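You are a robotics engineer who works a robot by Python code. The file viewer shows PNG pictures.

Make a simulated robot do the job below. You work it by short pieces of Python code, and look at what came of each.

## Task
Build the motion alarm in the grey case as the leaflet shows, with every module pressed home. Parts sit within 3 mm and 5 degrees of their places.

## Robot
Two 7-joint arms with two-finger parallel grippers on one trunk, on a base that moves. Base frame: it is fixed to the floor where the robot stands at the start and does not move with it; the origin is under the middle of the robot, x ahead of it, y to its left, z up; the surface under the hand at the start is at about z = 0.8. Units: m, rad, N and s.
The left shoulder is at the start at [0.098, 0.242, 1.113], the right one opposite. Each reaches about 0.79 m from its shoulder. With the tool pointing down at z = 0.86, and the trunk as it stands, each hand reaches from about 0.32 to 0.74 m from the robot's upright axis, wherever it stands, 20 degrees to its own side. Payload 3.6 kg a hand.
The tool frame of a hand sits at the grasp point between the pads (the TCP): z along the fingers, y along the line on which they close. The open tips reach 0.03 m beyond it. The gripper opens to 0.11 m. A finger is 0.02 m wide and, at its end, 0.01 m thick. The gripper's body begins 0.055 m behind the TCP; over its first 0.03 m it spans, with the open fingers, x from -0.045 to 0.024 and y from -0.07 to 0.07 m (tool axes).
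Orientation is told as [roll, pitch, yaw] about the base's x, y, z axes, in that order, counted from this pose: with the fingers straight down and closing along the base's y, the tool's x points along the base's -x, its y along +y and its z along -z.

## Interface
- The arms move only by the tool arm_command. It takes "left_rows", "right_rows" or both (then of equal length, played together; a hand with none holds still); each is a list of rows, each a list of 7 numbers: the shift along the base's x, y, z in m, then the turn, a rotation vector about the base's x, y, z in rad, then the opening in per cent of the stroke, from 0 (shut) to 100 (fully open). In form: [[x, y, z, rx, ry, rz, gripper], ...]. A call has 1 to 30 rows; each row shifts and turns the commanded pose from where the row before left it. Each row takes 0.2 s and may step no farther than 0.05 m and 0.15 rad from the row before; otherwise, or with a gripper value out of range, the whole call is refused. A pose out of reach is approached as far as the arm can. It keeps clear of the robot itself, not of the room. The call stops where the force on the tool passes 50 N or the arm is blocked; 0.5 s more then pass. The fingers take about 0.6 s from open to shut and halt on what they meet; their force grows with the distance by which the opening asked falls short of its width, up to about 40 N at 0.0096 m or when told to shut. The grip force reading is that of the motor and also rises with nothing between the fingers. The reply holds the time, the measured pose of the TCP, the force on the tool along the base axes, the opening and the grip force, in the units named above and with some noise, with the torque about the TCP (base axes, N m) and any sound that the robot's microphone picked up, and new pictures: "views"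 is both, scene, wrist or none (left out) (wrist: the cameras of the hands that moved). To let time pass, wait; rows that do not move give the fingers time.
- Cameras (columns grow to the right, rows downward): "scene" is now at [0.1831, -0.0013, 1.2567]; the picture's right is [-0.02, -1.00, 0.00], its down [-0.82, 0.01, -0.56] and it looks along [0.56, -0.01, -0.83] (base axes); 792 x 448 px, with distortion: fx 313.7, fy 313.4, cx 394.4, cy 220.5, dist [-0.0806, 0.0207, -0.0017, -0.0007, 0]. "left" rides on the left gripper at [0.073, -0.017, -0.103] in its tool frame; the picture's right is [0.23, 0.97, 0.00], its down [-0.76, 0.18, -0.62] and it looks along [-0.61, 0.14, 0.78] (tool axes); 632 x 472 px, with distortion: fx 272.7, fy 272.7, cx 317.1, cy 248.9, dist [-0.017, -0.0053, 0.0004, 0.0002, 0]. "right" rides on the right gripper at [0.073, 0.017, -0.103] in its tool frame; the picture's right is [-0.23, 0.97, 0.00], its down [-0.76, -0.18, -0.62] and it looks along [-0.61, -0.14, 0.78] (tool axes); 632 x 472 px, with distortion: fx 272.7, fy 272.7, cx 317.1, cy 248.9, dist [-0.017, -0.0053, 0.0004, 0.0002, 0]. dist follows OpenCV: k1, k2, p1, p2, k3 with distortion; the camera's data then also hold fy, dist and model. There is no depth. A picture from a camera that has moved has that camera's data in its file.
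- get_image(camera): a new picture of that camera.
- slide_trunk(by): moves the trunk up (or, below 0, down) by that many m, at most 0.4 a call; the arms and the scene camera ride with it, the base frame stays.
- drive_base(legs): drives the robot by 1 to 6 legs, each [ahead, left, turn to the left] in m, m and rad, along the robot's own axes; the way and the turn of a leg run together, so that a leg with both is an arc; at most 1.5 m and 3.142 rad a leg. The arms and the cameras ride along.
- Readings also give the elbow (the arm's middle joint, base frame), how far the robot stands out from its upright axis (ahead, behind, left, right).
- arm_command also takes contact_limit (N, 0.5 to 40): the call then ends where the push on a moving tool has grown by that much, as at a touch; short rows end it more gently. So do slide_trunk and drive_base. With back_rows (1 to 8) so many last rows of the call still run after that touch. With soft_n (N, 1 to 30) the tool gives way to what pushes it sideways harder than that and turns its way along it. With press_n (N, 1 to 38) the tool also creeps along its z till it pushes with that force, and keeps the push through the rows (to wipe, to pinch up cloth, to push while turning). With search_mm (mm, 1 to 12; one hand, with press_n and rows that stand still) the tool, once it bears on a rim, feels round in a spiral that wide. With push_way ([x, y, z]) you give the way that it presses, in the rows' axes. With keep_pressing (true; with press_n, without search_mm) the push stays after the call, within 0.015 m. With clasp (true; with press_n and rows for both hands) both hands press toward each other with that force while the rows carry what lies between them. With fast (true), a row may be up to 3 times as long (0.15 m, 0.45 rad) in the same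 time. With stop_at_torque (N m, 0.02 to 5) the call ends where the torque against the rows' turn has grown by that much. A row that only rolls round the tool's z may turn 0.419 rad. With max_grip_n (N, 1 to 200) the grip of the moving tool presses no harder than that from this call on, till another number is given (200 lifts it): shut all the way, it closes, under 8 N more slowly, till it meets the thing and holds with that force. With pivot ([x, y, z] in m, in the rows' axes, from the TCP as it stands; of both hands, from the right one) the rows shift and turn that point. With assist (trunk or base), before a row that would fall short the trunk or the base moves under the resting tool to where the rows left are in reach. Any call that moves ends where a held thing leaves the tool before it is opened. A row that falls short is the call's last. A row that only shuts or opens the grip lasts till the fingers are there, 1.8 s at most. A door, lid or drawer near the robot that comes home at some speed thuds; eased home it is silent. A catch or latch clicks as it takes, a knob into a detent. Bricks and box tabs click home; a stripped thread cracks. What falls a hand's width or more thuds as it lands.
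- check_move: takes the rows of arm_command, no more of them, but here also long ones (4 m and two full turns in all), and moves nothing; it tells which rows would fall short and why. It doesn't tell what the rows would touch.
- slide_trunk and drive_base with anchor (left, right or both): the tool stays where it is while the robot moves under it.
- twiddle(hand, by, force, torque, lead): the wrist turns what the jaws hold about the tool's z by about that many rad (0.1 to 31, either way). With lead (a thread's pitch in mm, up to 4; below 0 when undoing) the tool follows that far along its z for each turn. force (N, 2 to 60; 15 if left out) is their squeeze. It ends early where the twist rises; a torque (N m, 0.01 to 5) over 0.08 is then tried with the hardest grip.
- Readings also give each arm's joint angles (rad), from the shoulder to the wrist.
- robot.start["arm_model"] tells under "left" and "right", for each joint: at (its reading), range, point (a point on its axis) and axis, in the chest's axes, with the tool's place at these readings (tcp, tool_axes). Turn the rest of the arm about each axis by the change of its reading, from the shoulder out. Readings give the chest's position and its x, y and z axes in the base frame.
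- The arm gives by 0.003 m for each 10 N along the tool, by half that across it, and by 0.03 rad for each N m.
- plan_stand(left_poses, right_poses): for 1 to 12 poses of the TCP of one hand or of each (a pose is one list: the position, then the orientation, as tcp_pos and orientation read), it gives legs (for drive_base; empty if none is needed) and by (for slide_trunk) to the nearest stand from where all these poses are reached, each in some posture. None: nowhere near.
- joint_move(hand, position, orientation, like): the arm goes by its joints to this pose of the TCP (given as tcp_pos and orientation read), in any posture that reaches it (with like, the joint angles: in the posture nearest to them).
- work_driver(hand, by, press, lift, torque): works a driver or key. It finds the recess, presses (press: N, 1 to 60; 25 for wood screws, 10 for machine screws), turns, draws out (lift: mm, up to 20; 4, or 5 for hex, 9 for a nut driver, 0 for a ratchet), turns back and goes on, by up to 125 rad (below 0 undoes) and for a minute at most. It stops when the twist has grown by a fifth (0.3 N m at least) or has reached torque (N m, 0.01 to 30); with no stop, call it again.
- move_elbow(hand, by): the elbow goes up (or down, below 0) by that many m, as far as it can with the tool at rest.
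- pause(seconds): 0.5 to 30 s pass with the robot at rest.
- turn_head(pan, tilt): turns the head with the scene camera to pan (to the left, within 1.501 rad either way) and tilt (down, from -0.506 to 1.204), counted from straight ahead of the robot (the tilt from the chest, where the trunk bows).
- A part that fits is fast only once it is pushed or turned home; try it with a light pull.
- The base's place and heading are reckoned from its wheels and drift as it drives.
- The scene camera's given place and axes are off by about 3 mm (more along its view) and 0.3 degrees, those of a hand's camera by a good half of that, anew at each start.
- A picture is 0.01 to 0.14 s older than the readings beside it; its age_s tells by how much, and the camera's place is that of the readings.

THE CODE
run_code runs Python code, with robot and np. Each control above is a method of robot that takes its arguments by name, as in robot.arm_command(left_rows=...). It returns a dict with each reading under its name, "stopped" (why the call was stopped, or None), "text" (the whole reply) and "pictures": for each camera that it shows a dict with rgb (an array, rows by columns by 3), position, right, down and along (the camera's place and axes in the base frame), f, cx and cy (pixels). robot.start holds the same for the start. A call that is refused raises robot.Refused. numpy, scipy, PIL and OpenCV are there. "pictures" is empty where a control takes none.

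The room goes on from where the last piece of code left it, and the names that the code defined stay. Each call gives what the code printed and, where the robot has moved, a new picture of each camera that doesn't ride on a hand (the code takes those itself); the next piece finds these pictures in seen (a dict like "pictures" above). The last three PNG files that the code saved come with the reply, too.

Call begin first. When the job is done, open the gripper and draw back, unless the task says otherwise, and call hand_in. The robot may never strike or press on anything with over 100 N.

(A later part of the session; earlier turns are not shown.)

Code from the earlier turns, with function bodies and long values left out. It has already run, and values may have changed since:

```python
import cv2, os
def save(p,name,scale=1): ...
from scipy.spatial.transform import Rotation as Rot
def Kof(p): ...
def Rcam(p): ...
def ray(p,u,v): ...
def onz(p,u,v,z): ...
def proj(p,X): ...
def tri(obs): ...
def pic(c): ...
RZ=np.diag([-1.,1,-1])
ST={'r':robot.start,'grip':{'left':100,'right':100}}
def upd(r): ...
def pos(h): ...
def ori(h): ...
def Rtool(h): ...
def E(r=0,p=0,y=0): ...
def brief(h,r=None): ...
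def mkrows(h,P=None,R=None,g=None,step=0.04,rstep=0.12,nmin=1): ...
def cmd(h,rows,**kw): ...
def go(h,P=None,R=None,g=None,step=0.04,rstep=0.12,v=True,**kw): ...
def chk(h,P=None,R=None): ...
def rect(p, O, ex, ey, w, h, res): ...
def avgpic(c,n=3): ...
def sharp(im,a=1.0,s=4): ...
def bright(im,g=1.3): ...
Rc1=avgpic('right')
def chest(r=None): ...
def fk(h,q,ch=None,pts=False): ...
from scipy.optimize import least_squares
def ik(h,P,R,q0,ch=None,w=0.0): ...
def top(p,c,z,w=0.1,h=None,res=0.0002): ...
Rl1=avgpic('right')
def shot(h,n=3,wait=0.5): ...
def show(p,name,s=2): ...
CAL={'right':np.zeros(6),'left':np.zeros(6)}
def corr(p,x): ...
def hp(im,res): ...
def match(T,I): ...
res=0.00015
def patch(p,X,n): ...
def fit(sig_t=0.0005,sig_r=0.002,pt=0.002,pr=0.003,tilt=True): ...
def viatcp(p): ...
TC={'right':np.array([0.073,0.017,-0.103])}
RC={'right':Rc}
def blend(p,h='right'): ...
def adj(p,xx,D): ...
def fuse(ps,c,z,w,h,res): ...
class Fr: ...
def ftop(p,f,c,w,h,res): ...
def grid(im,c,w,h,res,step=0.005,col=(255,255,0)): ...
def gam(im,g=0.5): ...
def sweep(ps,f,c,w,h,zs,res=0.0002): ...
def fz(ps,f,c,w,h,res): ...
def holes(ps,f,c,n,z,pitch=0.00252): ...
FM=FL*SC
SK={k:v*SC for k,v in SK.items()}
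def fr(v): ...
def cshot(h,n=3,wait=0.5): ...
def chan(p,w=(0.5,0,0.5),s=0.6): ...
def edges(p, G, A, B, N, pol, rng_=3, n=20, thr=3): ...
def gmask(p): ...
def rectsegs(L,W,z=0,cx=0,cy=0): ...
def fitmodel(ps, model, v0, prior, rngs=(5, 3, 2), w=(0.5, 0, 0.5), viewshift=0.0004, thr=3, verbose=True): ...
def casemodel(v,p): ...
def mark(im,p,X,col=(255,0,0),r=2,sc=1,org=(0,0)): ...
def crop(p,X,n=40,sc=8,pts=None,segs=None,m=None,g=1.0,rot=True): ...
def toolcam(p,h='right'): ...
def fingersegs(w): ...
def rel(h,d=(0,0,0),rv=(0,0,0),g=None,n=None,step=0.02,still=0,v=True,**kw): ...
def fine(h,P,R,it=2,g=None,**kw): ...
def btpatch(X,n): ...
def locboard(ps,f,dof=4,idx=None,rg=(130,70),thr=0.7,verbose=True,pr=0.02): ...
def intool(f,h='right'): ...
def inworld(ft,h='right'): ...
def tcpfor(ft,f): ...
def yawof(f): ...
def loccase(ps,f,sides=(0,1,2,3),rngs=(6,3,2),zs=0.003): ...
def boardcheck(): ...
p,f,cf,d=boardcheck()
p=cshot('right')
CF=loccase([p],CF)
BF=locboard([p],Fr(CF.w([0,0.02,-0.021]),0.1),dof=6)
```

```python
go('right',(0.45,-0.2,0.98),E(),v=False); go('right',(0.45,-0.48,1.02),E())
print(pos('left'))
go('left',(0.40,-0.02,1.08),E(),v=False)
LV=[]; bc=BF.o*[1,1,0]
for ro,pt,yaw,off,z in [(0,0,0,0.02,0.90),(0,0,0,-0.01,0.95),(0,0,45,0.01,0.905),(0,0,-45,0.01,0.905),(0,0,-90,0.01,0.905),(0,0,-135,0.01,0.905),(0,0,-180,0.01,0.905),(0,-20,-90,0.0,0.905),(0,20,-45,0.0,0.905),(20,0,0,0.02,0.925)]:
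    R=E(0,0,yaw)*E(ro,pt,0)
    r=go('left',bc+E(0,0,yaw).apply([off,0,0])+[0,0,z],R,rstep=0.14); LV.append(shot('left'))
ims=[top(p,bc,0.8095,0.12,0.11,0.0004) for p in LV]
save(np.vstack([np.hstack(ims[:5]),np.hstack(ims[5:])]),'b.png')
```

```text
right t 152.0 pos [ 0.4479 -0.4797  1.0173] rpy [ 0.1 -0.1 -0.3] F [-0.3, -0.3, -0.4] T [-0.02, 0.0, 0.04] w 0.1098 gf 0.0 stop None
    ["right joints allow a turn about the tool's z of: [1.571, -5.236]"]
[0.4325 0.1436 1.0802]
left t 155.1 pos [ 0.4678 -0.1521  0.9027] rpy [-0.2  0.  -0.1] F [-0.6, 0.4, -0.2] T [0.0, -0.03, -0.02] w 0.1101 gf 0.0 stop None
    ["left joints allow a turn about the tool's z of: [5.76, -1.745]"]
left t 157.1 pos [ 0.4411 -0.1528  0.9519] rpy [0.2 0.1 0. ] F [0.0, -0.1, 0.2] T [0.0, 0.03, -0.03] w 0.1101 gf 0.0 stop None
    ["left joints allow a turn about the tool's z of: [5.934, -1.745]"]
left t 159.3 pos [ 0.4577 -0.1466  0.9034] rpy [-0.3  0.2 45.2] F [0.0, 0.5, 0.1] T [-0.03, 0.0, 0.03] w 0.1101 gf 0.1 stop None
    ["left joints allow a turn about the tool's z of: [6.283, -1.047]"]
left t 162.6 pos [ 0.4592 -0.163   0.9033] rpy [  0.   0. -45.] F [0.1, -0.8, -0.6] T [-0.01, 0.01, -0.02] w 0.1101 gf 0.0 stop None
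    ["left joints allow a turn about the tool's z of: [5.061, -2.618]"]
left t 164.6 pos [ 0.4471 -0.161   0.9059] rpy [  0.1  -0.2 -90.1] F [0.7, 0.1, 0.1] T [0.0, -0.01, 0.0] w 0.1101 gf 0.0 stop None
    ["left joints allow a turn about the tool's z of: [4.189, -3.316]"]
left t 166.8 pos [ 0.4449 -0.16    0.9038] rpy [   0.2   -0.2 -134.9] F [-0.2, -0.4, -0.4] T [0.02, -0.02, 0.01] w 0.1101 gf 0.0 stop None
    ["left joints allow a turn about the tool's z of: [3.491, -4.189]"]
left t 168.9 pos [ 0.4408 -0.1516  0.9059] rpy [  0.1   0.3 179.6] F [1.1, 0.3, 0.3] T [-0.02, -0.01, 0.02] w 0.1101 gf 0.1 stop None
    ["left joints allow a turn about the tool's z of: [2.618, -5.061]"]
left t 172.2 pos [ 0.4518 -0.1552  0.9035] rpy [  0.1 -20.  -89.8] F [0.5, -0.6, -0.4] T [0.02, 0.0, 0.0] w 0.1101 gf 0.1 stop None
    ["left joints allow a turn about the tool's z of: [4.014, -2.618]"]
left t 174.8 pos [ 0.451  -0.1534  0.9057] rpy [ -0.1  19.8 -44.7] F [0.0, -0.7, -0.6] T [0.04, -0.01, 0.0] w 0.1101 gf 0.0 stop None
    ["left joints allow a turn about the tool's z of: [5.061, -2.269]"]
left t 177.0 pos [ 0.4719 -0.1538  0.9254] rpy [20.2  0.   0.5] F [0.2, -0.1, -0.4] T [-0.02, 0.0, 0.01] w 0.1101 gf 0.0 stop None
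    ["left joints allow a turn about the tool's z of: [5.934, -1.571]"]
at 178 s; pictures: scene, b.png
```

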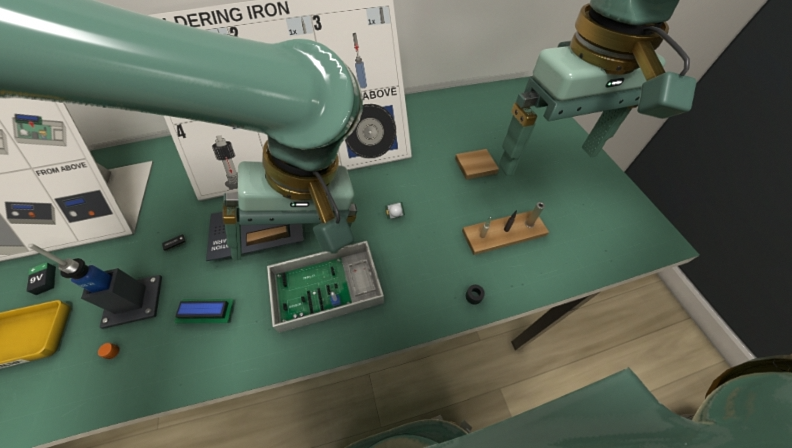

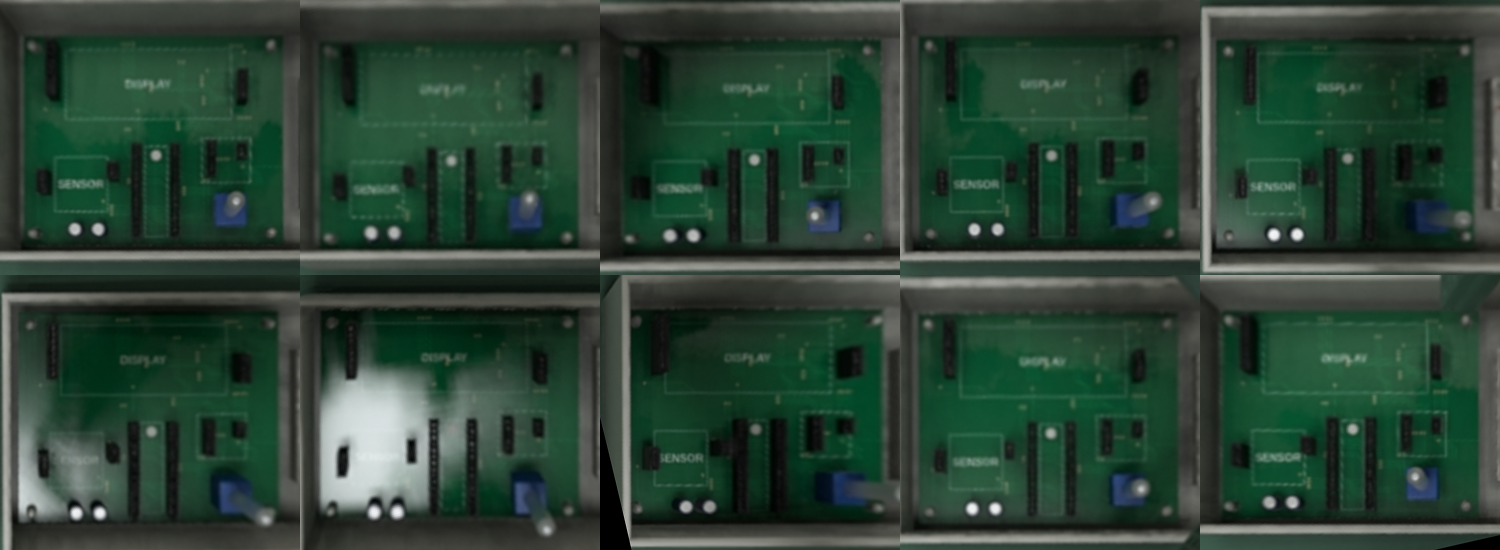

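```python
TC['left']=np.array([0.073,-0.017,-0.103]); RC['left']=Rot.from_matrix([p['Rt'].T@Rcam(p) for p in LV]).mean().as_matrix()
print(np.mean([p['Rt'].T@(p['position']-p['tcp']) for p in LV],0),RC['left'].T)
LB=[blend(p,'left') for p in LV]; lo_=[]
for p in LB:
    f=locboard([p],Fr(BF.o,0.1),thr=0.6,verbose=False); o=[]
    for i,X in enumerate(FM):
        du,dv,s=match(btpatch(X,50),hp(ftop(p,f,X,70*res,70*res,res),res))
        if s>0.65 and abs(du)<4 and abs(dv)<4: o.append((i,*proj(p,f.w(X+[-dv*res,-du*res,0]))[0]))
    lo_.append(np.array(o)); print(f,len(o))
n=len(LB)
def fr(v):
    xx=v[:6]; f=Fr(v[6:9],v[9]*100); D=v[10:].reshape(n,6); out=[]
    for j,p in enumerate(LB):
        o=lo_[j]; q=adj(p,xx,D[j]); out.append((proj(q,f.w(FM[o[:,0].astype(int)]))-o[:,1:]).ravel()/0.12)
    return np.r_[np.concatenate(out),xx[:3]/0.0017,xx[3:]/0.003,(D[:,:3]/0.0004).ravel(),(D[:,3:]/0.0015).ravel(),(v[8]-0.8093)/0.0005]
s6=least_squares(fr,np.r_[np.zeros(6),BF.o,0.001,np.zeros(6*n)],x_scale=0.001)
print(s6.x[:10],np.sqrt(np.diag(np.linalg.inv(s6.jac.T@s6.jac)))[:10]); print(s6.x[10:].reshape(n,6).std(0),np.median(np.abs(s6.fun))*.12)
CAL['left']=s6.x[:6].copy(); print('cam in tool',TC['left']+RC['left']@CAL['left'][:3])
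go('left',(0.455,-0.15,0.92),E(),v=False)
ims=[]
for g in (45,15):
    cmd('left',[[0,0,0,0,0,0,g]]*2); p=cshot('left'); w=ST['r']['left_gripper_width']; q=toolcam(p,'left')
    ims.append(crop(q,[0,0,0.015],240,4,m=130,segs=fingersegs(w),g=0.7))
save(np.vstack(ims[:2]),'a.png')
```

```text
[ 0.0739 -0.0165 -0.1038] [[ 0.2277  0.9737 -0.0009]
 [-0.7616  0.1776 -0.6233]
 [-0.6068  0.1426  0.782 ]]
Fr([ 0.4497 -0.1542  0.8083], rpy [0.   0.   0.13]) 18
Fr([ 0.4493 -0.1534  0.809 ], rpy [0.   0.   0.19]) 18
Fr([ 0.449  -0.1537  0.8088], rpy [0.   0.   0.17]) 18
Fr([ 0.4501 -0.1536  0.8083], rpy [0.   0.   0.13]) 18
Fr([ 0.4485 -0.1523  0.8078], rpy [0.   0.   0.08]) 18
Fr([ 0.4501 -0.1532  0.8086], rpy [0.   0.   0.16]) 17
Fr([ 0.4502 -0.1531  0.8079], rpy [0.   0.   0.15]) 14
Fr([ 0.4503 -0.1535  0.8089], rpy [0.   0.   0.09]) 18
Fr([ 0.4493 -0.1528  0.8086], rpy [0.   0.   0.04]) 18
Fr([ 0.4506 -0.1534  0.8075], rpy [0.   0.   0.02]) 18
[ 0.0003  0.0013 -0.0004  0.002  -0.0017  0.0031  0.4499 -0.1534  0.8093 -0.0009] [0.0003 0.0004 0.0003 0.0011 0.0019 0.0021 0.0002 0.0002 0.0004 0.0015]
[0.0006 0.0003 0.0004 0.0003 0.0007 0.0007] 0.0650689980795419
cam in tool [ 0.0723 -0.0166 -0.1041]
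at 181 s; pictures: scene, a.png
```

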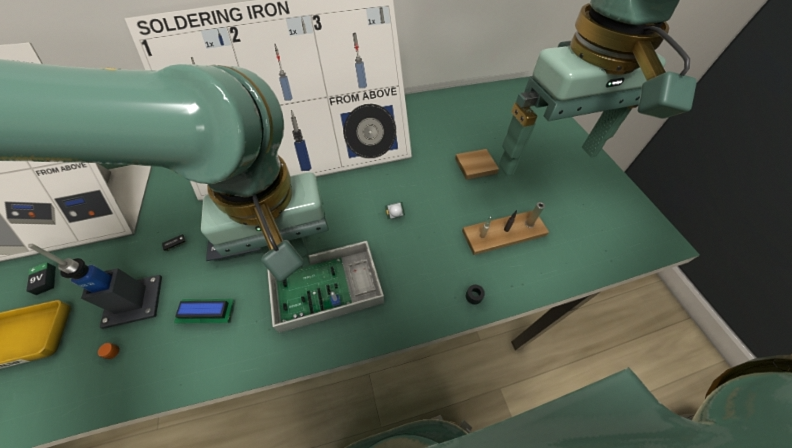

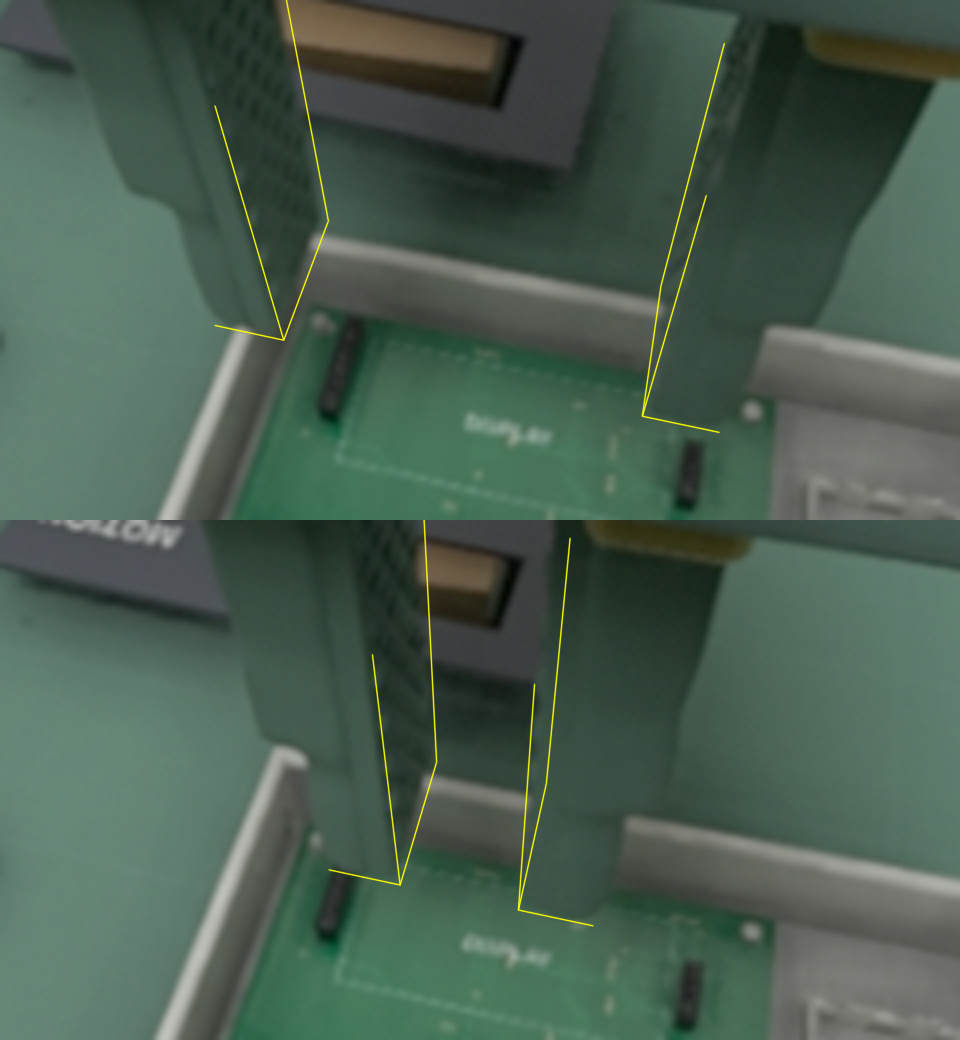

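```python
go('left',(0.50,-0.10,1.02),E(0,0,-20),g=60,v=False)
go('left',(0.605,0.04,1.02),E(0,0,-78),v=False)
fine('left',(0.612,0.055,0.90),E(0,0,-78))
H1=cshot('left'); show(H1,'a.png')
c_=(0.61,0.065); save(grid(sharp(top(H1,c_,0.807,0.06,0.06,0.00008),1,10),c_,0.06,0.06,0.00008),'b.png')
```

```text
left t 187.8 pos [0.6106 0.0558 0.9003] rpy [ -0.1   0.2 -77.8] F [0.2, -0.3, -0.6] T [0.01, 0.02, 0.03] w 0.0663 gf 0.1 stop None
    ["left joints allow a turn about the tool's z of: [3.491, -3.316]"]
at 188 s; pictures: scene, a.png, b.png
```

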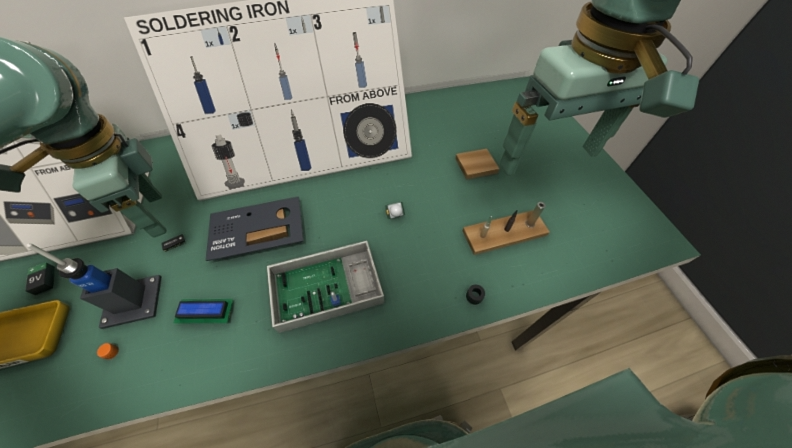

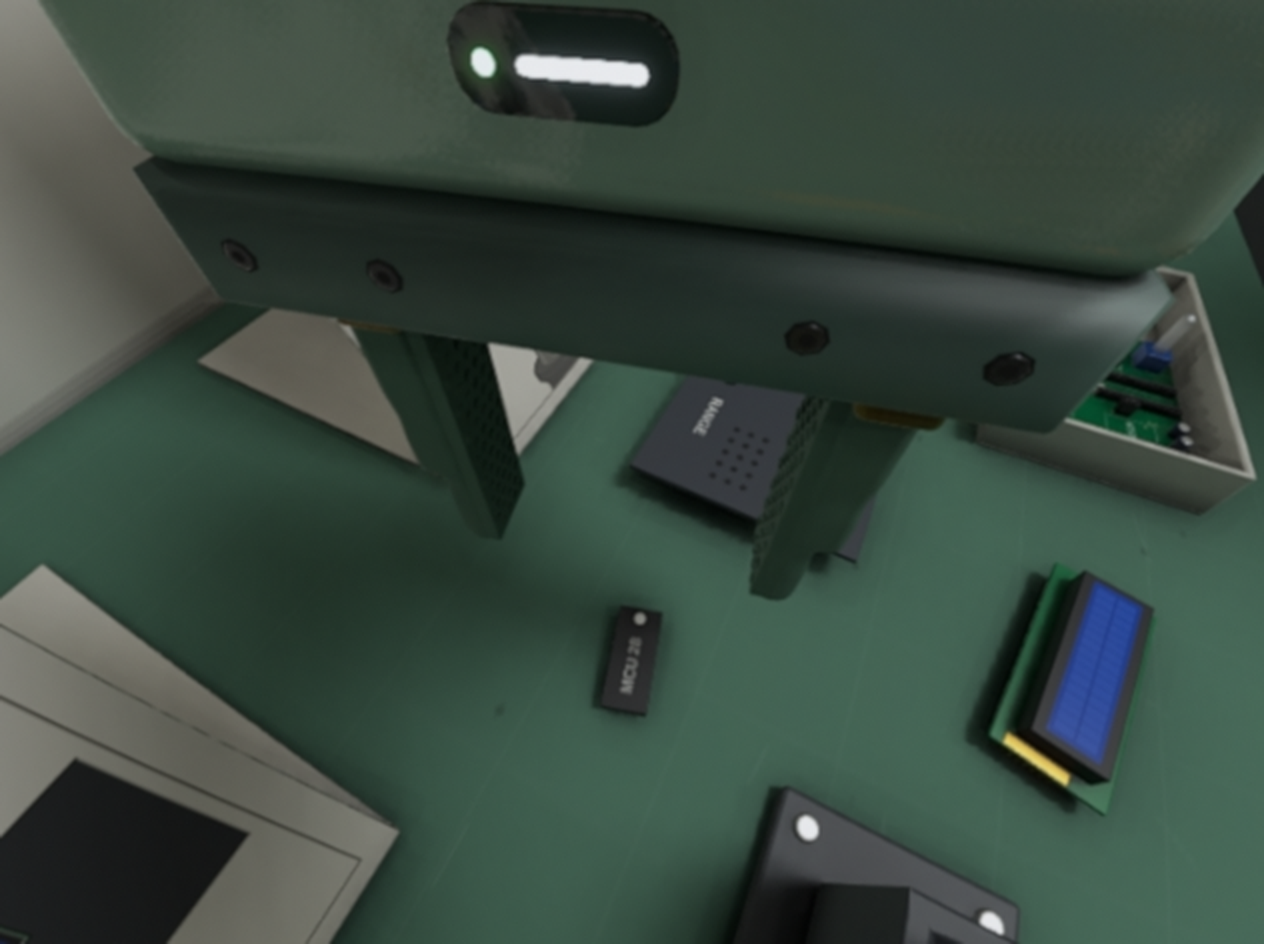

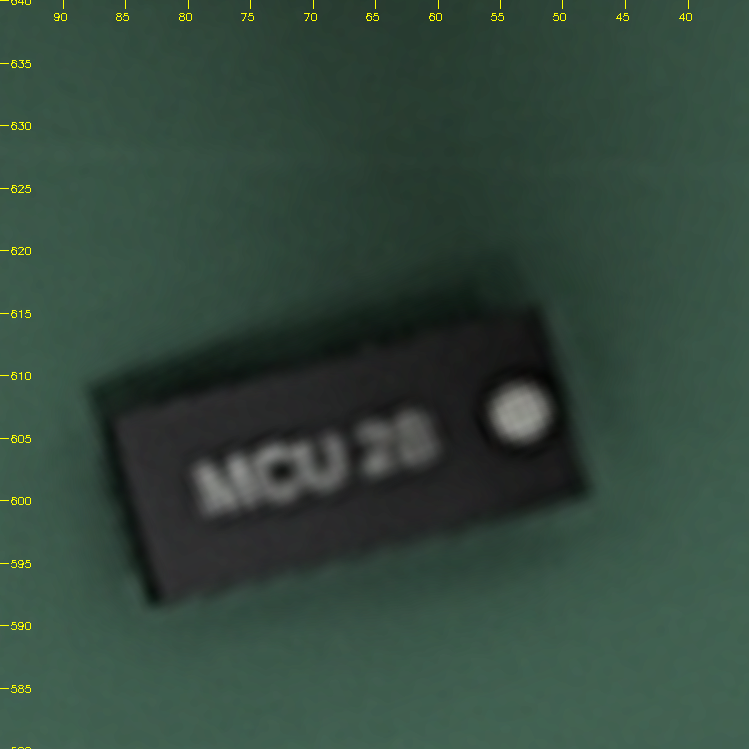

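```python
go('left',(0.595,0.055,0.885),E(0,0,-135),v=False); H2=cshot('left')
go('left',(0.605,0.045,0.87),E(0,0,-90),v=False); H3=cshot('left')
HV=[H1,H2,H3]
def blob(p,X,r=6,w=(1,1,1),frac=0.6):
    u,v=proj(p,X)[0]; u0,v0=int(round(u)),int(round(v)); g=(p['rgb'].astype(float)@np.array(w,float))[v0-r:v0+r+1,u0-r:u0+r+1]
    from scipy.ndimage import label
    t=g.min()+(g.max()-g.min())*frac; l,n=label(g>t); m=l==l.flat[g.argmax()]; ww=(g-t)*m; yy,xx=np.mgrid[-r:r+1,-r:r+1]
    return u0+(ww*xx).sum()/ww.sum(),v0+(ww*yy).sum()/ww.sum()
print(tri([(p,*blob(p,[0.607,0.0533,0.807])) for p in HV]))
def boxmodel(pol):
    def m(v,p):
        f=Fr(v[:3],np.degrees(v[3])); c=f.l(p['position']); S=[]
        for a,b,n in rectsegs(v[4],v[5]):
            vis=(c-a)@n>0
            S.append(None if vis else (f.w(a),f.w(b),f.R@n,pol))
        return S
    return m
save(np.hstack([crop(p,[0.6032,0.0668,0.807],80,6,g=0.6) for p in HV]),'a.png')
save(np.hstack([crop(Rl1,[0.6032,0.0668,0.807],70,9,g=0.6),crop(Rc1,[0.6032,0.0668,0.807],70,9,g=0.6)]),'b.png')
```

```text
(array([0.6067, 0.0546, 0.8093]), [0.0003, 0.0002, 0.0005])
at 193 s; pictures: scene, a.png, b.png
```

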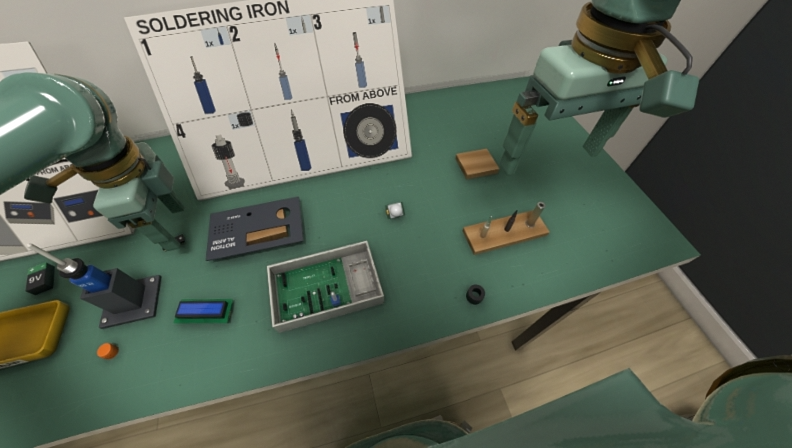

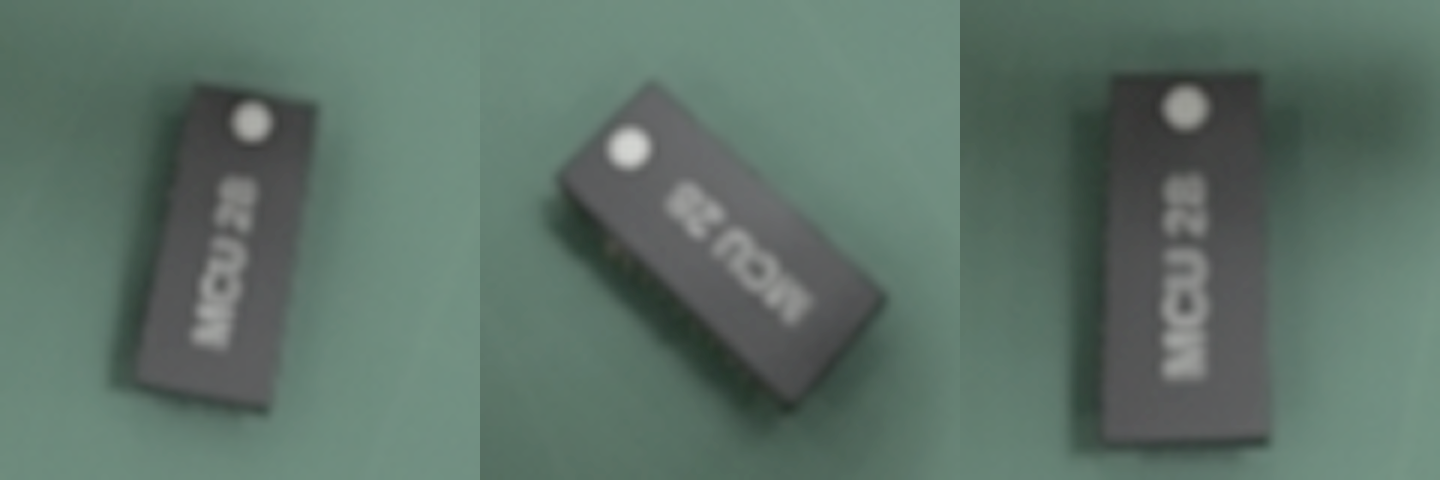

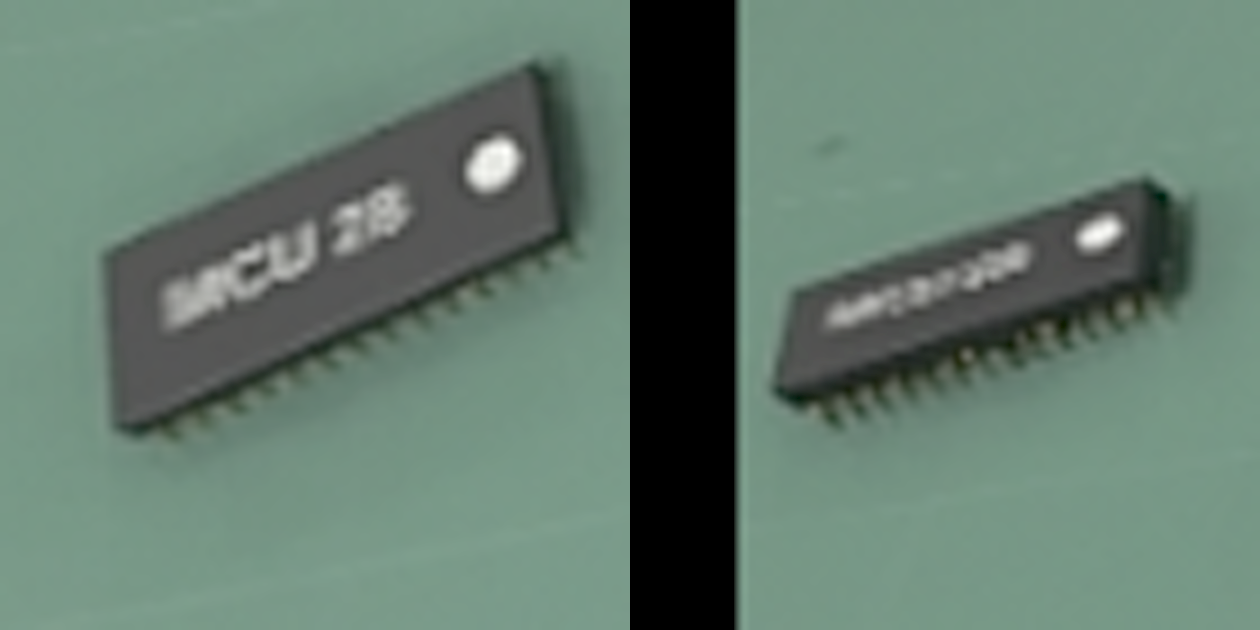

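```python
vh,HA=fitmodel(HV,boxmodel(1),[0.6030,0.0682,0.8088,np.radians(-75.8),0.0355,0.0152],[.003,.003,.001,.05,.002,.002],rngs=(3,2,2),w=(0.7,-1,0.3),thr=2)
HF=Fr(vh[:3],np.degrees(vh[3])); print(HF)
c_=(0,0,0)
save(np.hstack([grid(gam(ftop(p,HF,c_,0.03,0.045,0.00006),0.6),c_,0.03,0.045,0.00006) for p in HA]),'a.png')
print(HF.l(tri([(p,*blob(p,[0.6067,0.0546,0.809])) for p in HA])[0]))
```

```text
fit [ 0.6036  0.068   0.8089 -1.3283  0.0356  0.0159] n 140 med 0.108 shifts [0.0001 0.0003 0.0001]
Fr([0.6036 0.068  0.8089], rpy [  0.     0.   -76.11])
[ 0.0138 -0.0002  0.0003]
at 193 s; pictures: a.png
```

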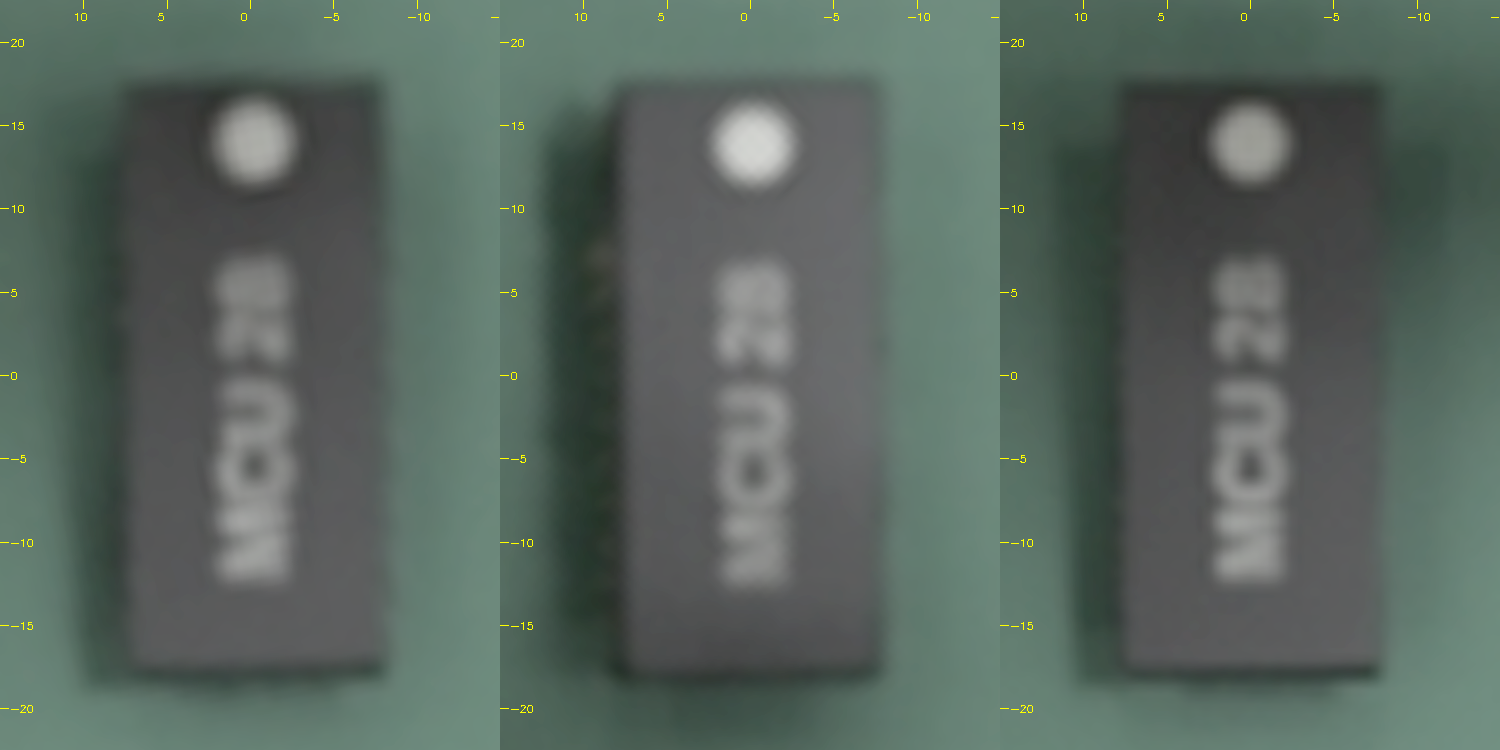

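```python
HTEX=np.mean([ftop(p,HF,(0,0,0),0.03,0.045,0.0001) for p in HA],0).astype(np.uint8)
def texmatch(p,f,TEX,size,X,wh,rg=0.003,res=0.0001,ch=None):
    # TEX centred on origin, size (w,h); patch at X with (w,h)
    u=(size[0]/2-X[1])/res; v=(size[1]/2-X[0])/res; nw,nh=int(round(wh[0]/res)),int(round(wh[1]/res))
    T=cv2.getRectSubPix(TEX,(nw,nh),(u-0.5,v-0.5)); m=int(round(rg/res))
    I=ftop(p,f,(X[0],X[1],0),(nw+2*m)*res,(nh+2*m)*res,res)
    fl=ch or (lambda a: a.astype(np.float32).mean(2))
    du,dv,s=match(fl(T),fl(I)); return np.array([-dv*res,-du*res,0]),s
def loctex(p,f,TEX,size,pats,it=2,rg=0.003,ch=None,verbose=True):
    for k in range(it):
        D=[texmatch(p,f,TEX,size,X,wh,rg,ch=ch) for X,wh in pats]
        A=np.array([X for X,wh in pats])[:,:2]; B=A+np.array([d[:2] for d,s in D]); ok=np.array([s>0.6 for d,s in D]); A,B=A[ok],B[ok]
        a,b=A-A.mean(0),B-B.mean(0); th=np.arctan2((a[:,0]*b[:,1]-a[:,1]*b[:,0]).sum(),(a*b).sum()) if len(A)>1 else 0
        Rr=Rot.from_rotvec([0,0,th]).as_matrix(); t=np.r_[B.mean(0),0]-Rr@np.r_[A.mean(0),0]
        f=Fr(f.w(t),R=f.R@Rr); rg=0.0015
    if verbose: print('tex',f,[round(s,2) for d,s in D],'scale',(np.linalg.norm(b)/np.linalg.norm(a)).round(4) if len(A)>1 else None)
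    return f
HP=[((0.0138,0),(0.008,0.007)),((-0.009,0),(0.008,0.010)),((0.003,0),(0.008,0.010))]
def locchip(p,f): return loctex(p,f,HTEX,(0.03,0.045),HP)
GH=np.array([-0.0078,0,0.03-0.0033]); R=E(0,0,yawof(HF))
go('left',HF.w(GH)+[0,0,0.02],R,g=21,v=False); fine('left',HF.w(GH)+[0,0,0.007],R,step=0.01)
p=cshot('left'); f=locchip(p,HF); print(f.l(pos('left'))*1000); save(crop(p,f.o,160,6,m=130,g=0.7),'a.png')
```

```text
left t 197.1 pos [0.6023 0.0767 0.8414] rpy [  0.4   0.1 -75.8] F [0.1, -0.4, 0.1] T [0.0, 0.0, 0.0] w 0.0236 gf 0.1 stop None
    ["left joints allow a turn about the tool's z of: [3.142, -3.142]"]
tex Fr([0.6036 0.0686 0.8089], rpy [  0.     0.   -76.15]) [1.0, 0.99, 0.89] scale 0.9965
[-8.1781  0.5481 32.5425]
at 198 s; pictures: scene, a.png
```

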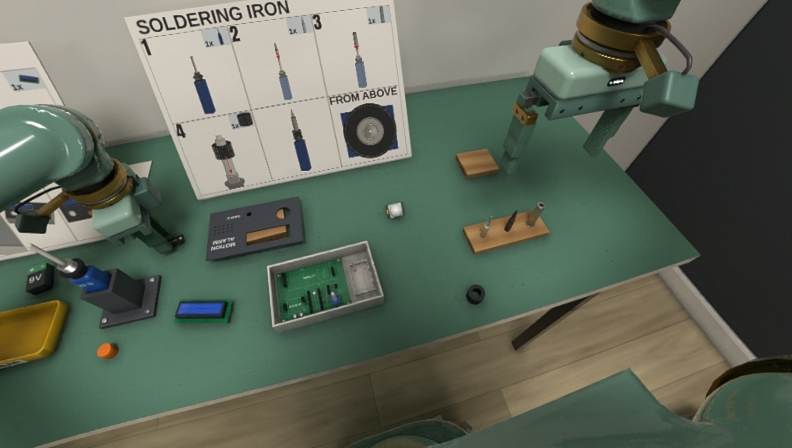

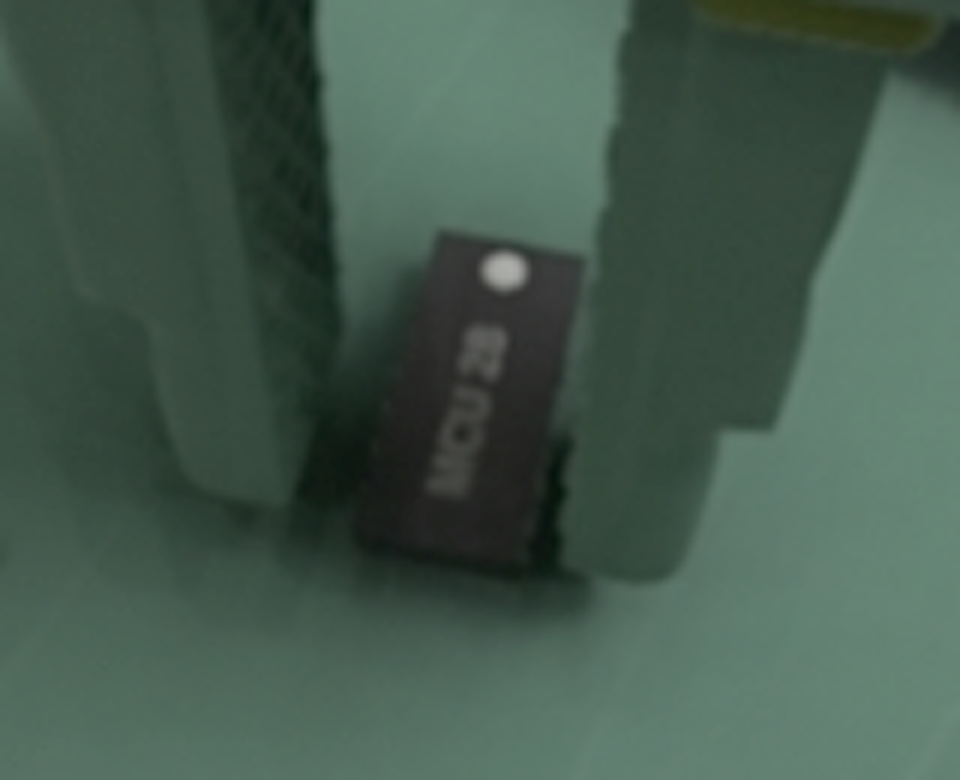

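```python
rel('left',HF.R@np.array([0,-0.0005,-0.0059]),n=3,still=2)
p=cshot('left'); f=locchip(p,HF); print(f.l(pos('left'))*1000)
rel('left',g=0,still=2,max_grip_n=20)
p=cshot('left'); f=locchip(p,HF); print(f.l(pos('left'))*1000); HT=intool(f,'left')
rel('left',(0,0,0.02),n=3)
p=cshot('left'); f=locchip(p,inworld(HT,'left')); print(f.l(pos('left'))*1000); save(crop(p,f.o,160,6,m=130,g=0.7),'a.png')
```

```text
left t 198.7 pos [0.6002 0.0769 0.8365] rpy [  0.4   0.1 -75.8] F [-0.2, 0.0, -0.3] T [0.0, -0.03, -0.03] w 0.0236 gf 0.0 stop None
    ["left joints allow a turn about the tool's z of: [3.142, -3.142]"]
tex Fr([0.6032 0.068  0.8089], rpy [  0.     0.   -76.02]) [0.99, 0.98, 0.9] scale 0.9999
[-9.2969 -0.7297 27.7425]
left t 200.4 pos [0.6001 0.0771 0.8361] rpy [  0.3   0.1 -75.8] F [-1.2, 0.8, -0.2] T [-0.04, -0.01, -0.01] w 0.0152 gf 19.0 stop None
    ["left joints allow a turn about the tool's z of: [3.142, -3.142]"]
tex Fr([0.6027 0.0675 0.8089], rpy [  0.     0.   -76.51]) [0.99, 0.87, 0.8] scale 1.0092
[-9.9512 -0.2668 27.2425]
left t 202.1 pos [0.5997 0.0764 0.8546] rpy [  0.3   0.1 -75.8] F [-0.4, -0.5, -0.6] T [0.01, 0.01, 0.01] w 0.0152 gf 20.0 stop None
    ["left joints allow a turn about the tool's z of: [3.491, -3.142]"]
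tex Fr([0.6016 0.0668 0.8275], rpy [  0.     0.   -76.42]) [0.99, 0.87, 0.79] scale 1.0119
[-9.8141  0.4472 27.2425]
at 203 s; pictures: scene, a.png
```

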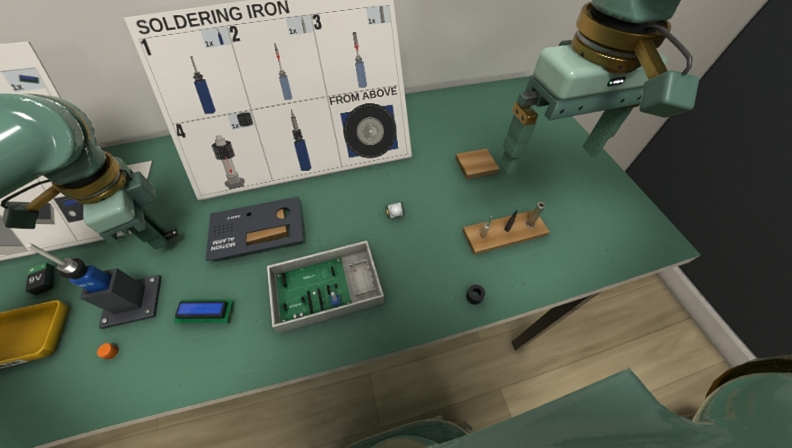

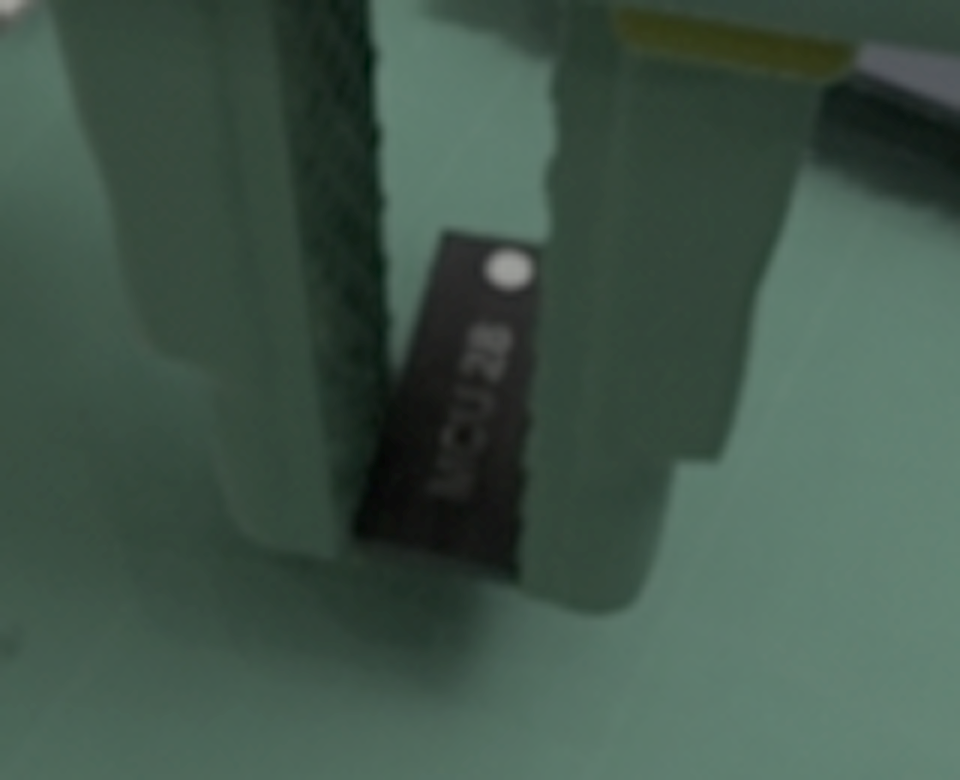

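```python
def tshot(h,n=4,wait=0.5):
    p=shot(h,n,wait); q=dict(p); q['position']=p['tcp']+p['Rt']@TC[h]; q['right'],q['down'],q['along']=(p['Rt']@RC[h]).T; return corr(q,CAL[h])
BF=Fr([0.4499,-0.1534,0.8093],0.1)
go('left',(0.60,0.05,1.01),None,v=False)
p=tshot('left'); f=locchip(p,inworld(HT,'left')); HT=intool(f,'left'); print(f.l(pos('left'))*1000)
CHIP=(SK['chipL']+SK['chipR'])/2; print(CHIP)
go('left',(0.48,-0.12,1.0),E(),v=False)
P,R=tcpfor(HT,Fr(BF.w(CHIP+[0,0,0.0089+0.006]),0.1))
go('left',P+[0,0,0.045],R,v=False); fine('left',P+[0,0,0.012],R,step=0.015)
def partcheck(h,locf,FT,tgt,dof=4,idx=None):
    p=tshot(h); f=locf(p,inworld(FT,h)); b=locboard([p],BF,dof=dof,thr=0.62,idx=idx); d=b.l(f.o)-tgt
    print('part minus target mm',d*1000,'yaw',round(yawof(f)-yawof(b),2)); return p,f,b,d
p,f,b,d=partcheck('left',locchip,HT,CHIP+[0,0,0.0089]); save(crop(p,f.o,260,5,m=190,g=0.7),'a.png')
```

```text
tex Fr([0.6038 0.0412 0.985 ], rpy [  0.     0.   -76.56]) [0.99, 0.83, 0.77] scale 1.0061
[-9.7325 -0.4744 27.2425]
[-0.0206 -0.0007  0.0038]
left t 211.5 pos [ 0.419  -0.1553  0.8659] rpy [ 0.3 -0.1  0.6] F [0.7, 0.0, 0.4] T [0.01, 0.02, 0.02] w 0.0152 gf 19.1 stop None
    ["left joints allow a turn about the tool's z of: [5.76, -1.571]"]
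tex Fr([ 0.4286 -0.1549  0.8387], rpy [ 0.06 -0.17  0.26]) [0.98, 0.97, 0.96] scale 1.0097
board Fr([ 0.4502 -0.1543  0.8086], rpy [ 0.    0.   -0.27]) [[1, 4, 5, 16, 17]] med 0.115
part minus target mm [-0.8832  0.1    17.3311] yaw 0.53
at 212 s; pictures: scene, a.png
```

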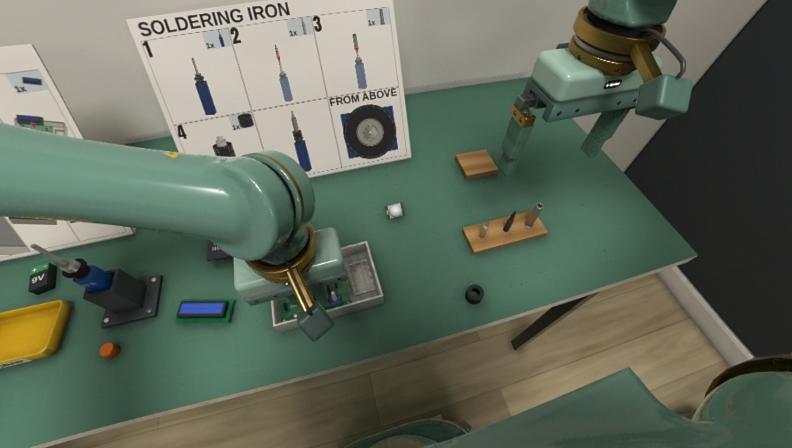

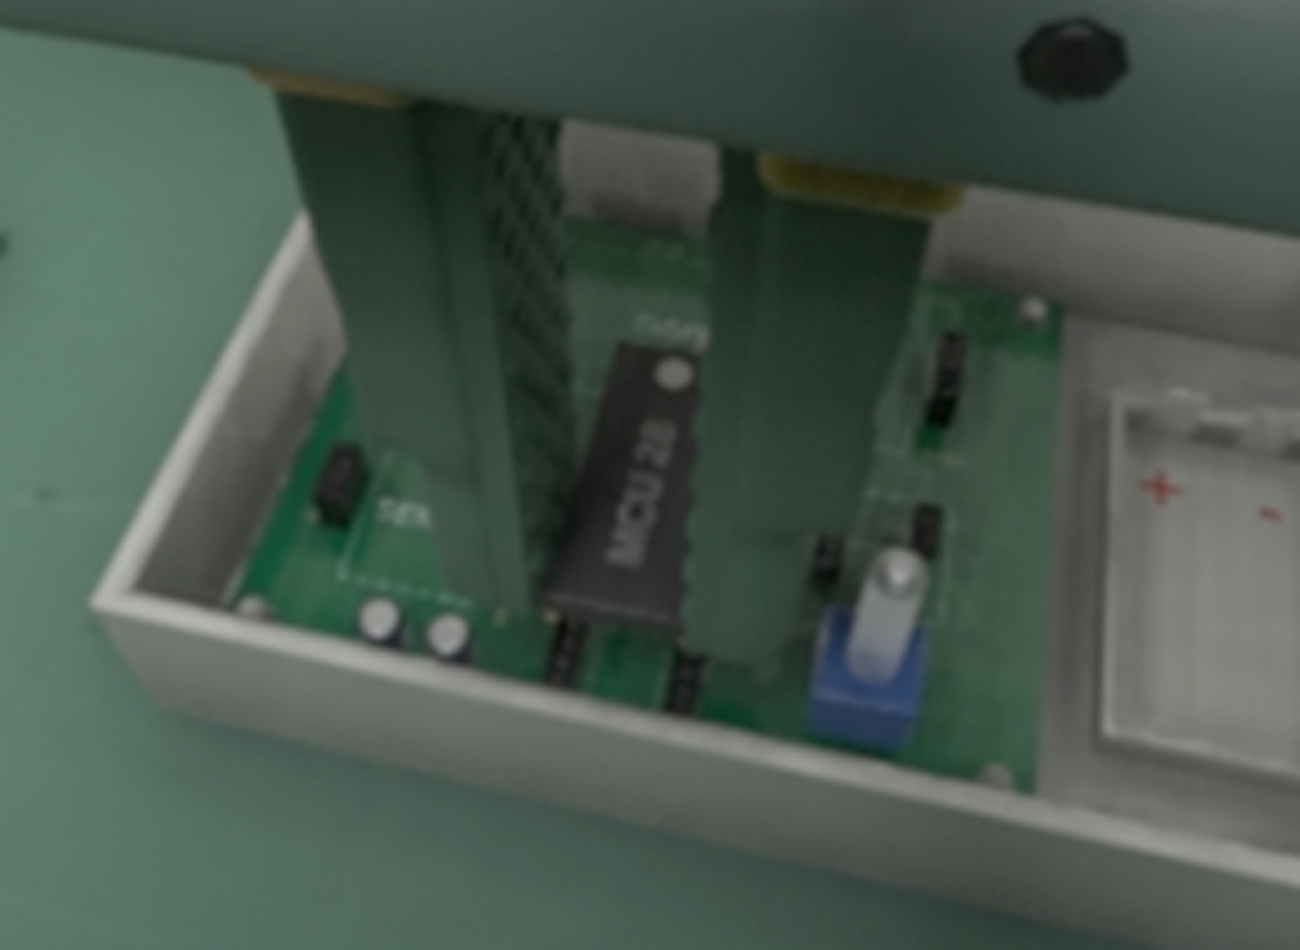

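```python
LA=[adj(p,CAL['left'],D) for p,D in zip(LB,s6.x[10:].reshape(-1,6))]; BFL=Fr(s6.x[6:9],s6.x[9]*100)
# per-view exact board poses, then rim relative to board
def inframe(p,f):
    q=dict(p); q['position']=f.l(p['position'])
    for k in['right','down','along']: q[k]=f.R.T@np.array(p[k])
    return q
LAb=[inframe(p,locboard([p],BFL,thr=0.62,verbose=False)) for p in LA]
def cm(v,p):
    g=Fr(v[:3],np.degrees(v[3])); return [(g.w(a),g.w(b),g.R@n,1) for a,b,n in rectsegs(v[4],v[5])]
vr,_=fitmodel([LAb[i] for i in(0,1,2,3,4,8,9)],cm,[-0.0005,-0.0195,0.021,0,0.0957,0.1554],[.01,.01,.01,.05,.01,.01],thr=8,viewshift=1e-5)
RIM={'left':vr}
# raised blobs
I0=Fr([0,0,0]); BL_={}
for n,X in {'cap1':(-0.0363,0.030,0.0078),'cap2':(-0.0363,0.0211,0.0078),'pegFR':(0.0365,-0.0465,0.003),'pegFL':(0.0365,0.0475,0.003)}.items():
    X,e=tri([(LAb[i],*blob(LAb[i],X,r=5,w=(1,0,1))) for i in (0,1,2,3,4,8,9)]); BL_[n]=X; print(n,X,e)
X,e=tri([(LAb[i],*blob(LAb[i],(0.0140,-0.0668,-0.0055),r=5,w=(1,-1,0),frac=0.4)) for i in (0,1,2,3,8,9)]); BL_['plus']=X; print(X,e)
def locall(p,f,h='left',blobs=('cap1','cap2','pegFR','plus'),sides=(1,2,3),dof=6,verbose=True,idx=None,thr=0.62):
    res=0.00015; G=chan(p); vr=RIM[h]; g=Fr(vr[:3],np.degrees(vr[3])); segs=[(g.w(a),g.w(b),g.R@n) for a,b,n in rectsegs(vr[4],vr[5])]
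    for n,rg in ((100,5),(66,2.5)):
        PX=[];UV=[];nm=[]
        for i in (range(len(FM)) if idx is None else idx):
            X=FM[i]; uv=proj(p,f.w(X))[0]
            if not(8<uv[0]<624 and 8<uv[1]<464): continue
            du,dv,s=match(btpatch(X,50),hp(ftop(p,f,X,n*res,n*res,res),res))
            if s>thr: PX.append(X); UV.append(proj(p,f.w(X+[-dv*res,-du*res,0]))[0]); nm.append(i)
        for k in blobs:
            try: uv=blob(p,f.w(BL_[k]),r=7,**(dict(w=(1,-1,0),frac=0.4) if k=='plus' else dict(w=(1,0,1))))
            except Exception: continue
            PX.append(BL_[k]); UV.append(uv); nm.append(k)
        PX=np.array(PX).reshape(-1,3);UV=np.array(UV).reshape(-1,2)
        eo=[(segs[i],edges(p,G,f.w(segs[i][0]),f.w(segs[i][1]),f.R@segs[i][2],1,rg,thr=8)) for i in sides]
        def mk(v): return Fr(f.o+v[:3],R=Rot.from_rotvec([v[4],v[5],v[3]] if dof==6 else [0,0,v[3]]).as_matrix()@f.R)
        def fr(v):
            ff=mk(v); out=[(proj(p,ff.w(PX))-UV).ravel()] if len(PX) else []
            for sg,o in eo:
                if len(o): out.append(((proj(p,ff.w(sg[0]+o[:,:1]*(sg[1]-sg[0])))-o[:,1:3])*o[:,3:5]).sum(1)*0.5)
            return np.concatenate(out+[v[:3]*5,v[3:4]*5,Rot.from_matrix(ff.R).as_rotvec()[:2]/0.003*0.2])
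        s=least_squares(fr,np.zeros(dof),x_scale=0.001,loss='cauchy',f_scale=0.4); f=mk(s.x)
    if verbose: print('board',f,dict(zip(nm,np.linalg.norm(s.fun[:2*len(PX)].reshape(-1,2),axis=1).round(1).tolist())),'edges',[len(o) for sg,o in eo],np.median(np.abs(s.fun[2*len(PX):])).round(2))
    return f
def partcheck(h,locf,FT,tgt,p=None,**kw):
    p=p or tshot(h); f=locf(p,inworld(FT,h)); b=locall(p,BF,h,**kw); d=b.l(f.o)-tgt; rr=Rot.from_matrix(b.R.T@f.R).as_euler('xyz',degrees=True)
    print('part minus target mm',d*1000,'rpy',rr.round(2)); return p,f,b,d
p,f,b,d=partcheck('left',locchip,HT,CHIP+[0,0,0.0089],p=p)
```

```text
fit [-0.0004 -0.0195  0.0206  0.0015  0.0962  0.1561] n 493 med 0.061 shifts [0. 0. 0.]
cap1 [-0.0362  0.03    0.0067] [0.0, 0.0001, 0.0, 0.0001, 0.0, 0.0, 0.0]
cap2 [-0.0362  0.021   0.0068] [0.0001, 0.0001, 0.0001, 0.0, 0.0001, 0.0001, 0.0001]
pegFR [ 0.0364 -0.0464  0.0037] [0.0001, 0.0002, 0.0002, 0.0002, 0.0001, 0.0, 0.0003]
pegFL [0.0368 0.0476 0.0022] [0.0003, 0.0004, 0.0007, 0.0003, 0.0002, 0.0003, 0.0005]
[ 0.0152 -0.0681 -0.0058] [0.0001, 0.0001, 0.0, 0.0001, 0.0001, 0.0001]
tex Fr([ 0.4286 -0.1549  0.8387], rpy [ 0.06 -0.17  0.26]) [0.98, 0.97, 0.96] scale 1.0097
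board Fr([ 0.4504 -0.1542  0.8082], rpy [ 0.13  0.01 -0.17]) {1: 0.1, 4: 0.4, 5: 0.4, 16: 0.4, 17: 0.1, 'cap1': 8.1, 'cap2': 8.1, 'pegFR': 0.7, 'plus': 0.1} edges [20, 20, 14] 0.02
part minus target mm [-1.1171  0.0855 17.7072] rpy [-0.07 -0.18  0.43]
at 212 s; pictures: none, as the robot has not moved
```

```python
def lookpose(h,cam,tgt,off=18):
    d=np.array(tgt)-np.array(cam); yaw=np.degrees(np.arctan2(d[1],d[0])); a=np.degrees(np.arctan2(np.hypot(d[0],d[1]),-d[2]))
    R=E(0,0,yaw)*E(0,-(a-off),0); return np.array(cam)-R.as_matrix()@RZ@TC[h],R
P,R=lookpose('right',(0.50,-0.42,0.965),(0.44,-0.154,0.825),off=22); print(P,R.as_euler('xyz',degrees=True))
Rt=R.as_matrix()@RZ; print([P+Rt@np.array(v) for v in [(0,0.065,0.03),(0,-0.065,0.03),(-0.045,0.07,-0.055),(-0.045,-0.07,-0.055)]])
chk('right',P+[0,-0.08,0.06],R)
```

```text
[ 0.4896 -0.2967  0.9348] [ -0.     -40.8233 102.7111]
[array([ 0.4219, -0.2919,  0.9121]), array([ 0.5487, -0.2633,  0.9121]), array([ 0.4217, -0.3139,  1.0058]), array([ 0.5583, -0.2831,  1.0058])]
every row is in reach
at 212 s; pictures: scene
```

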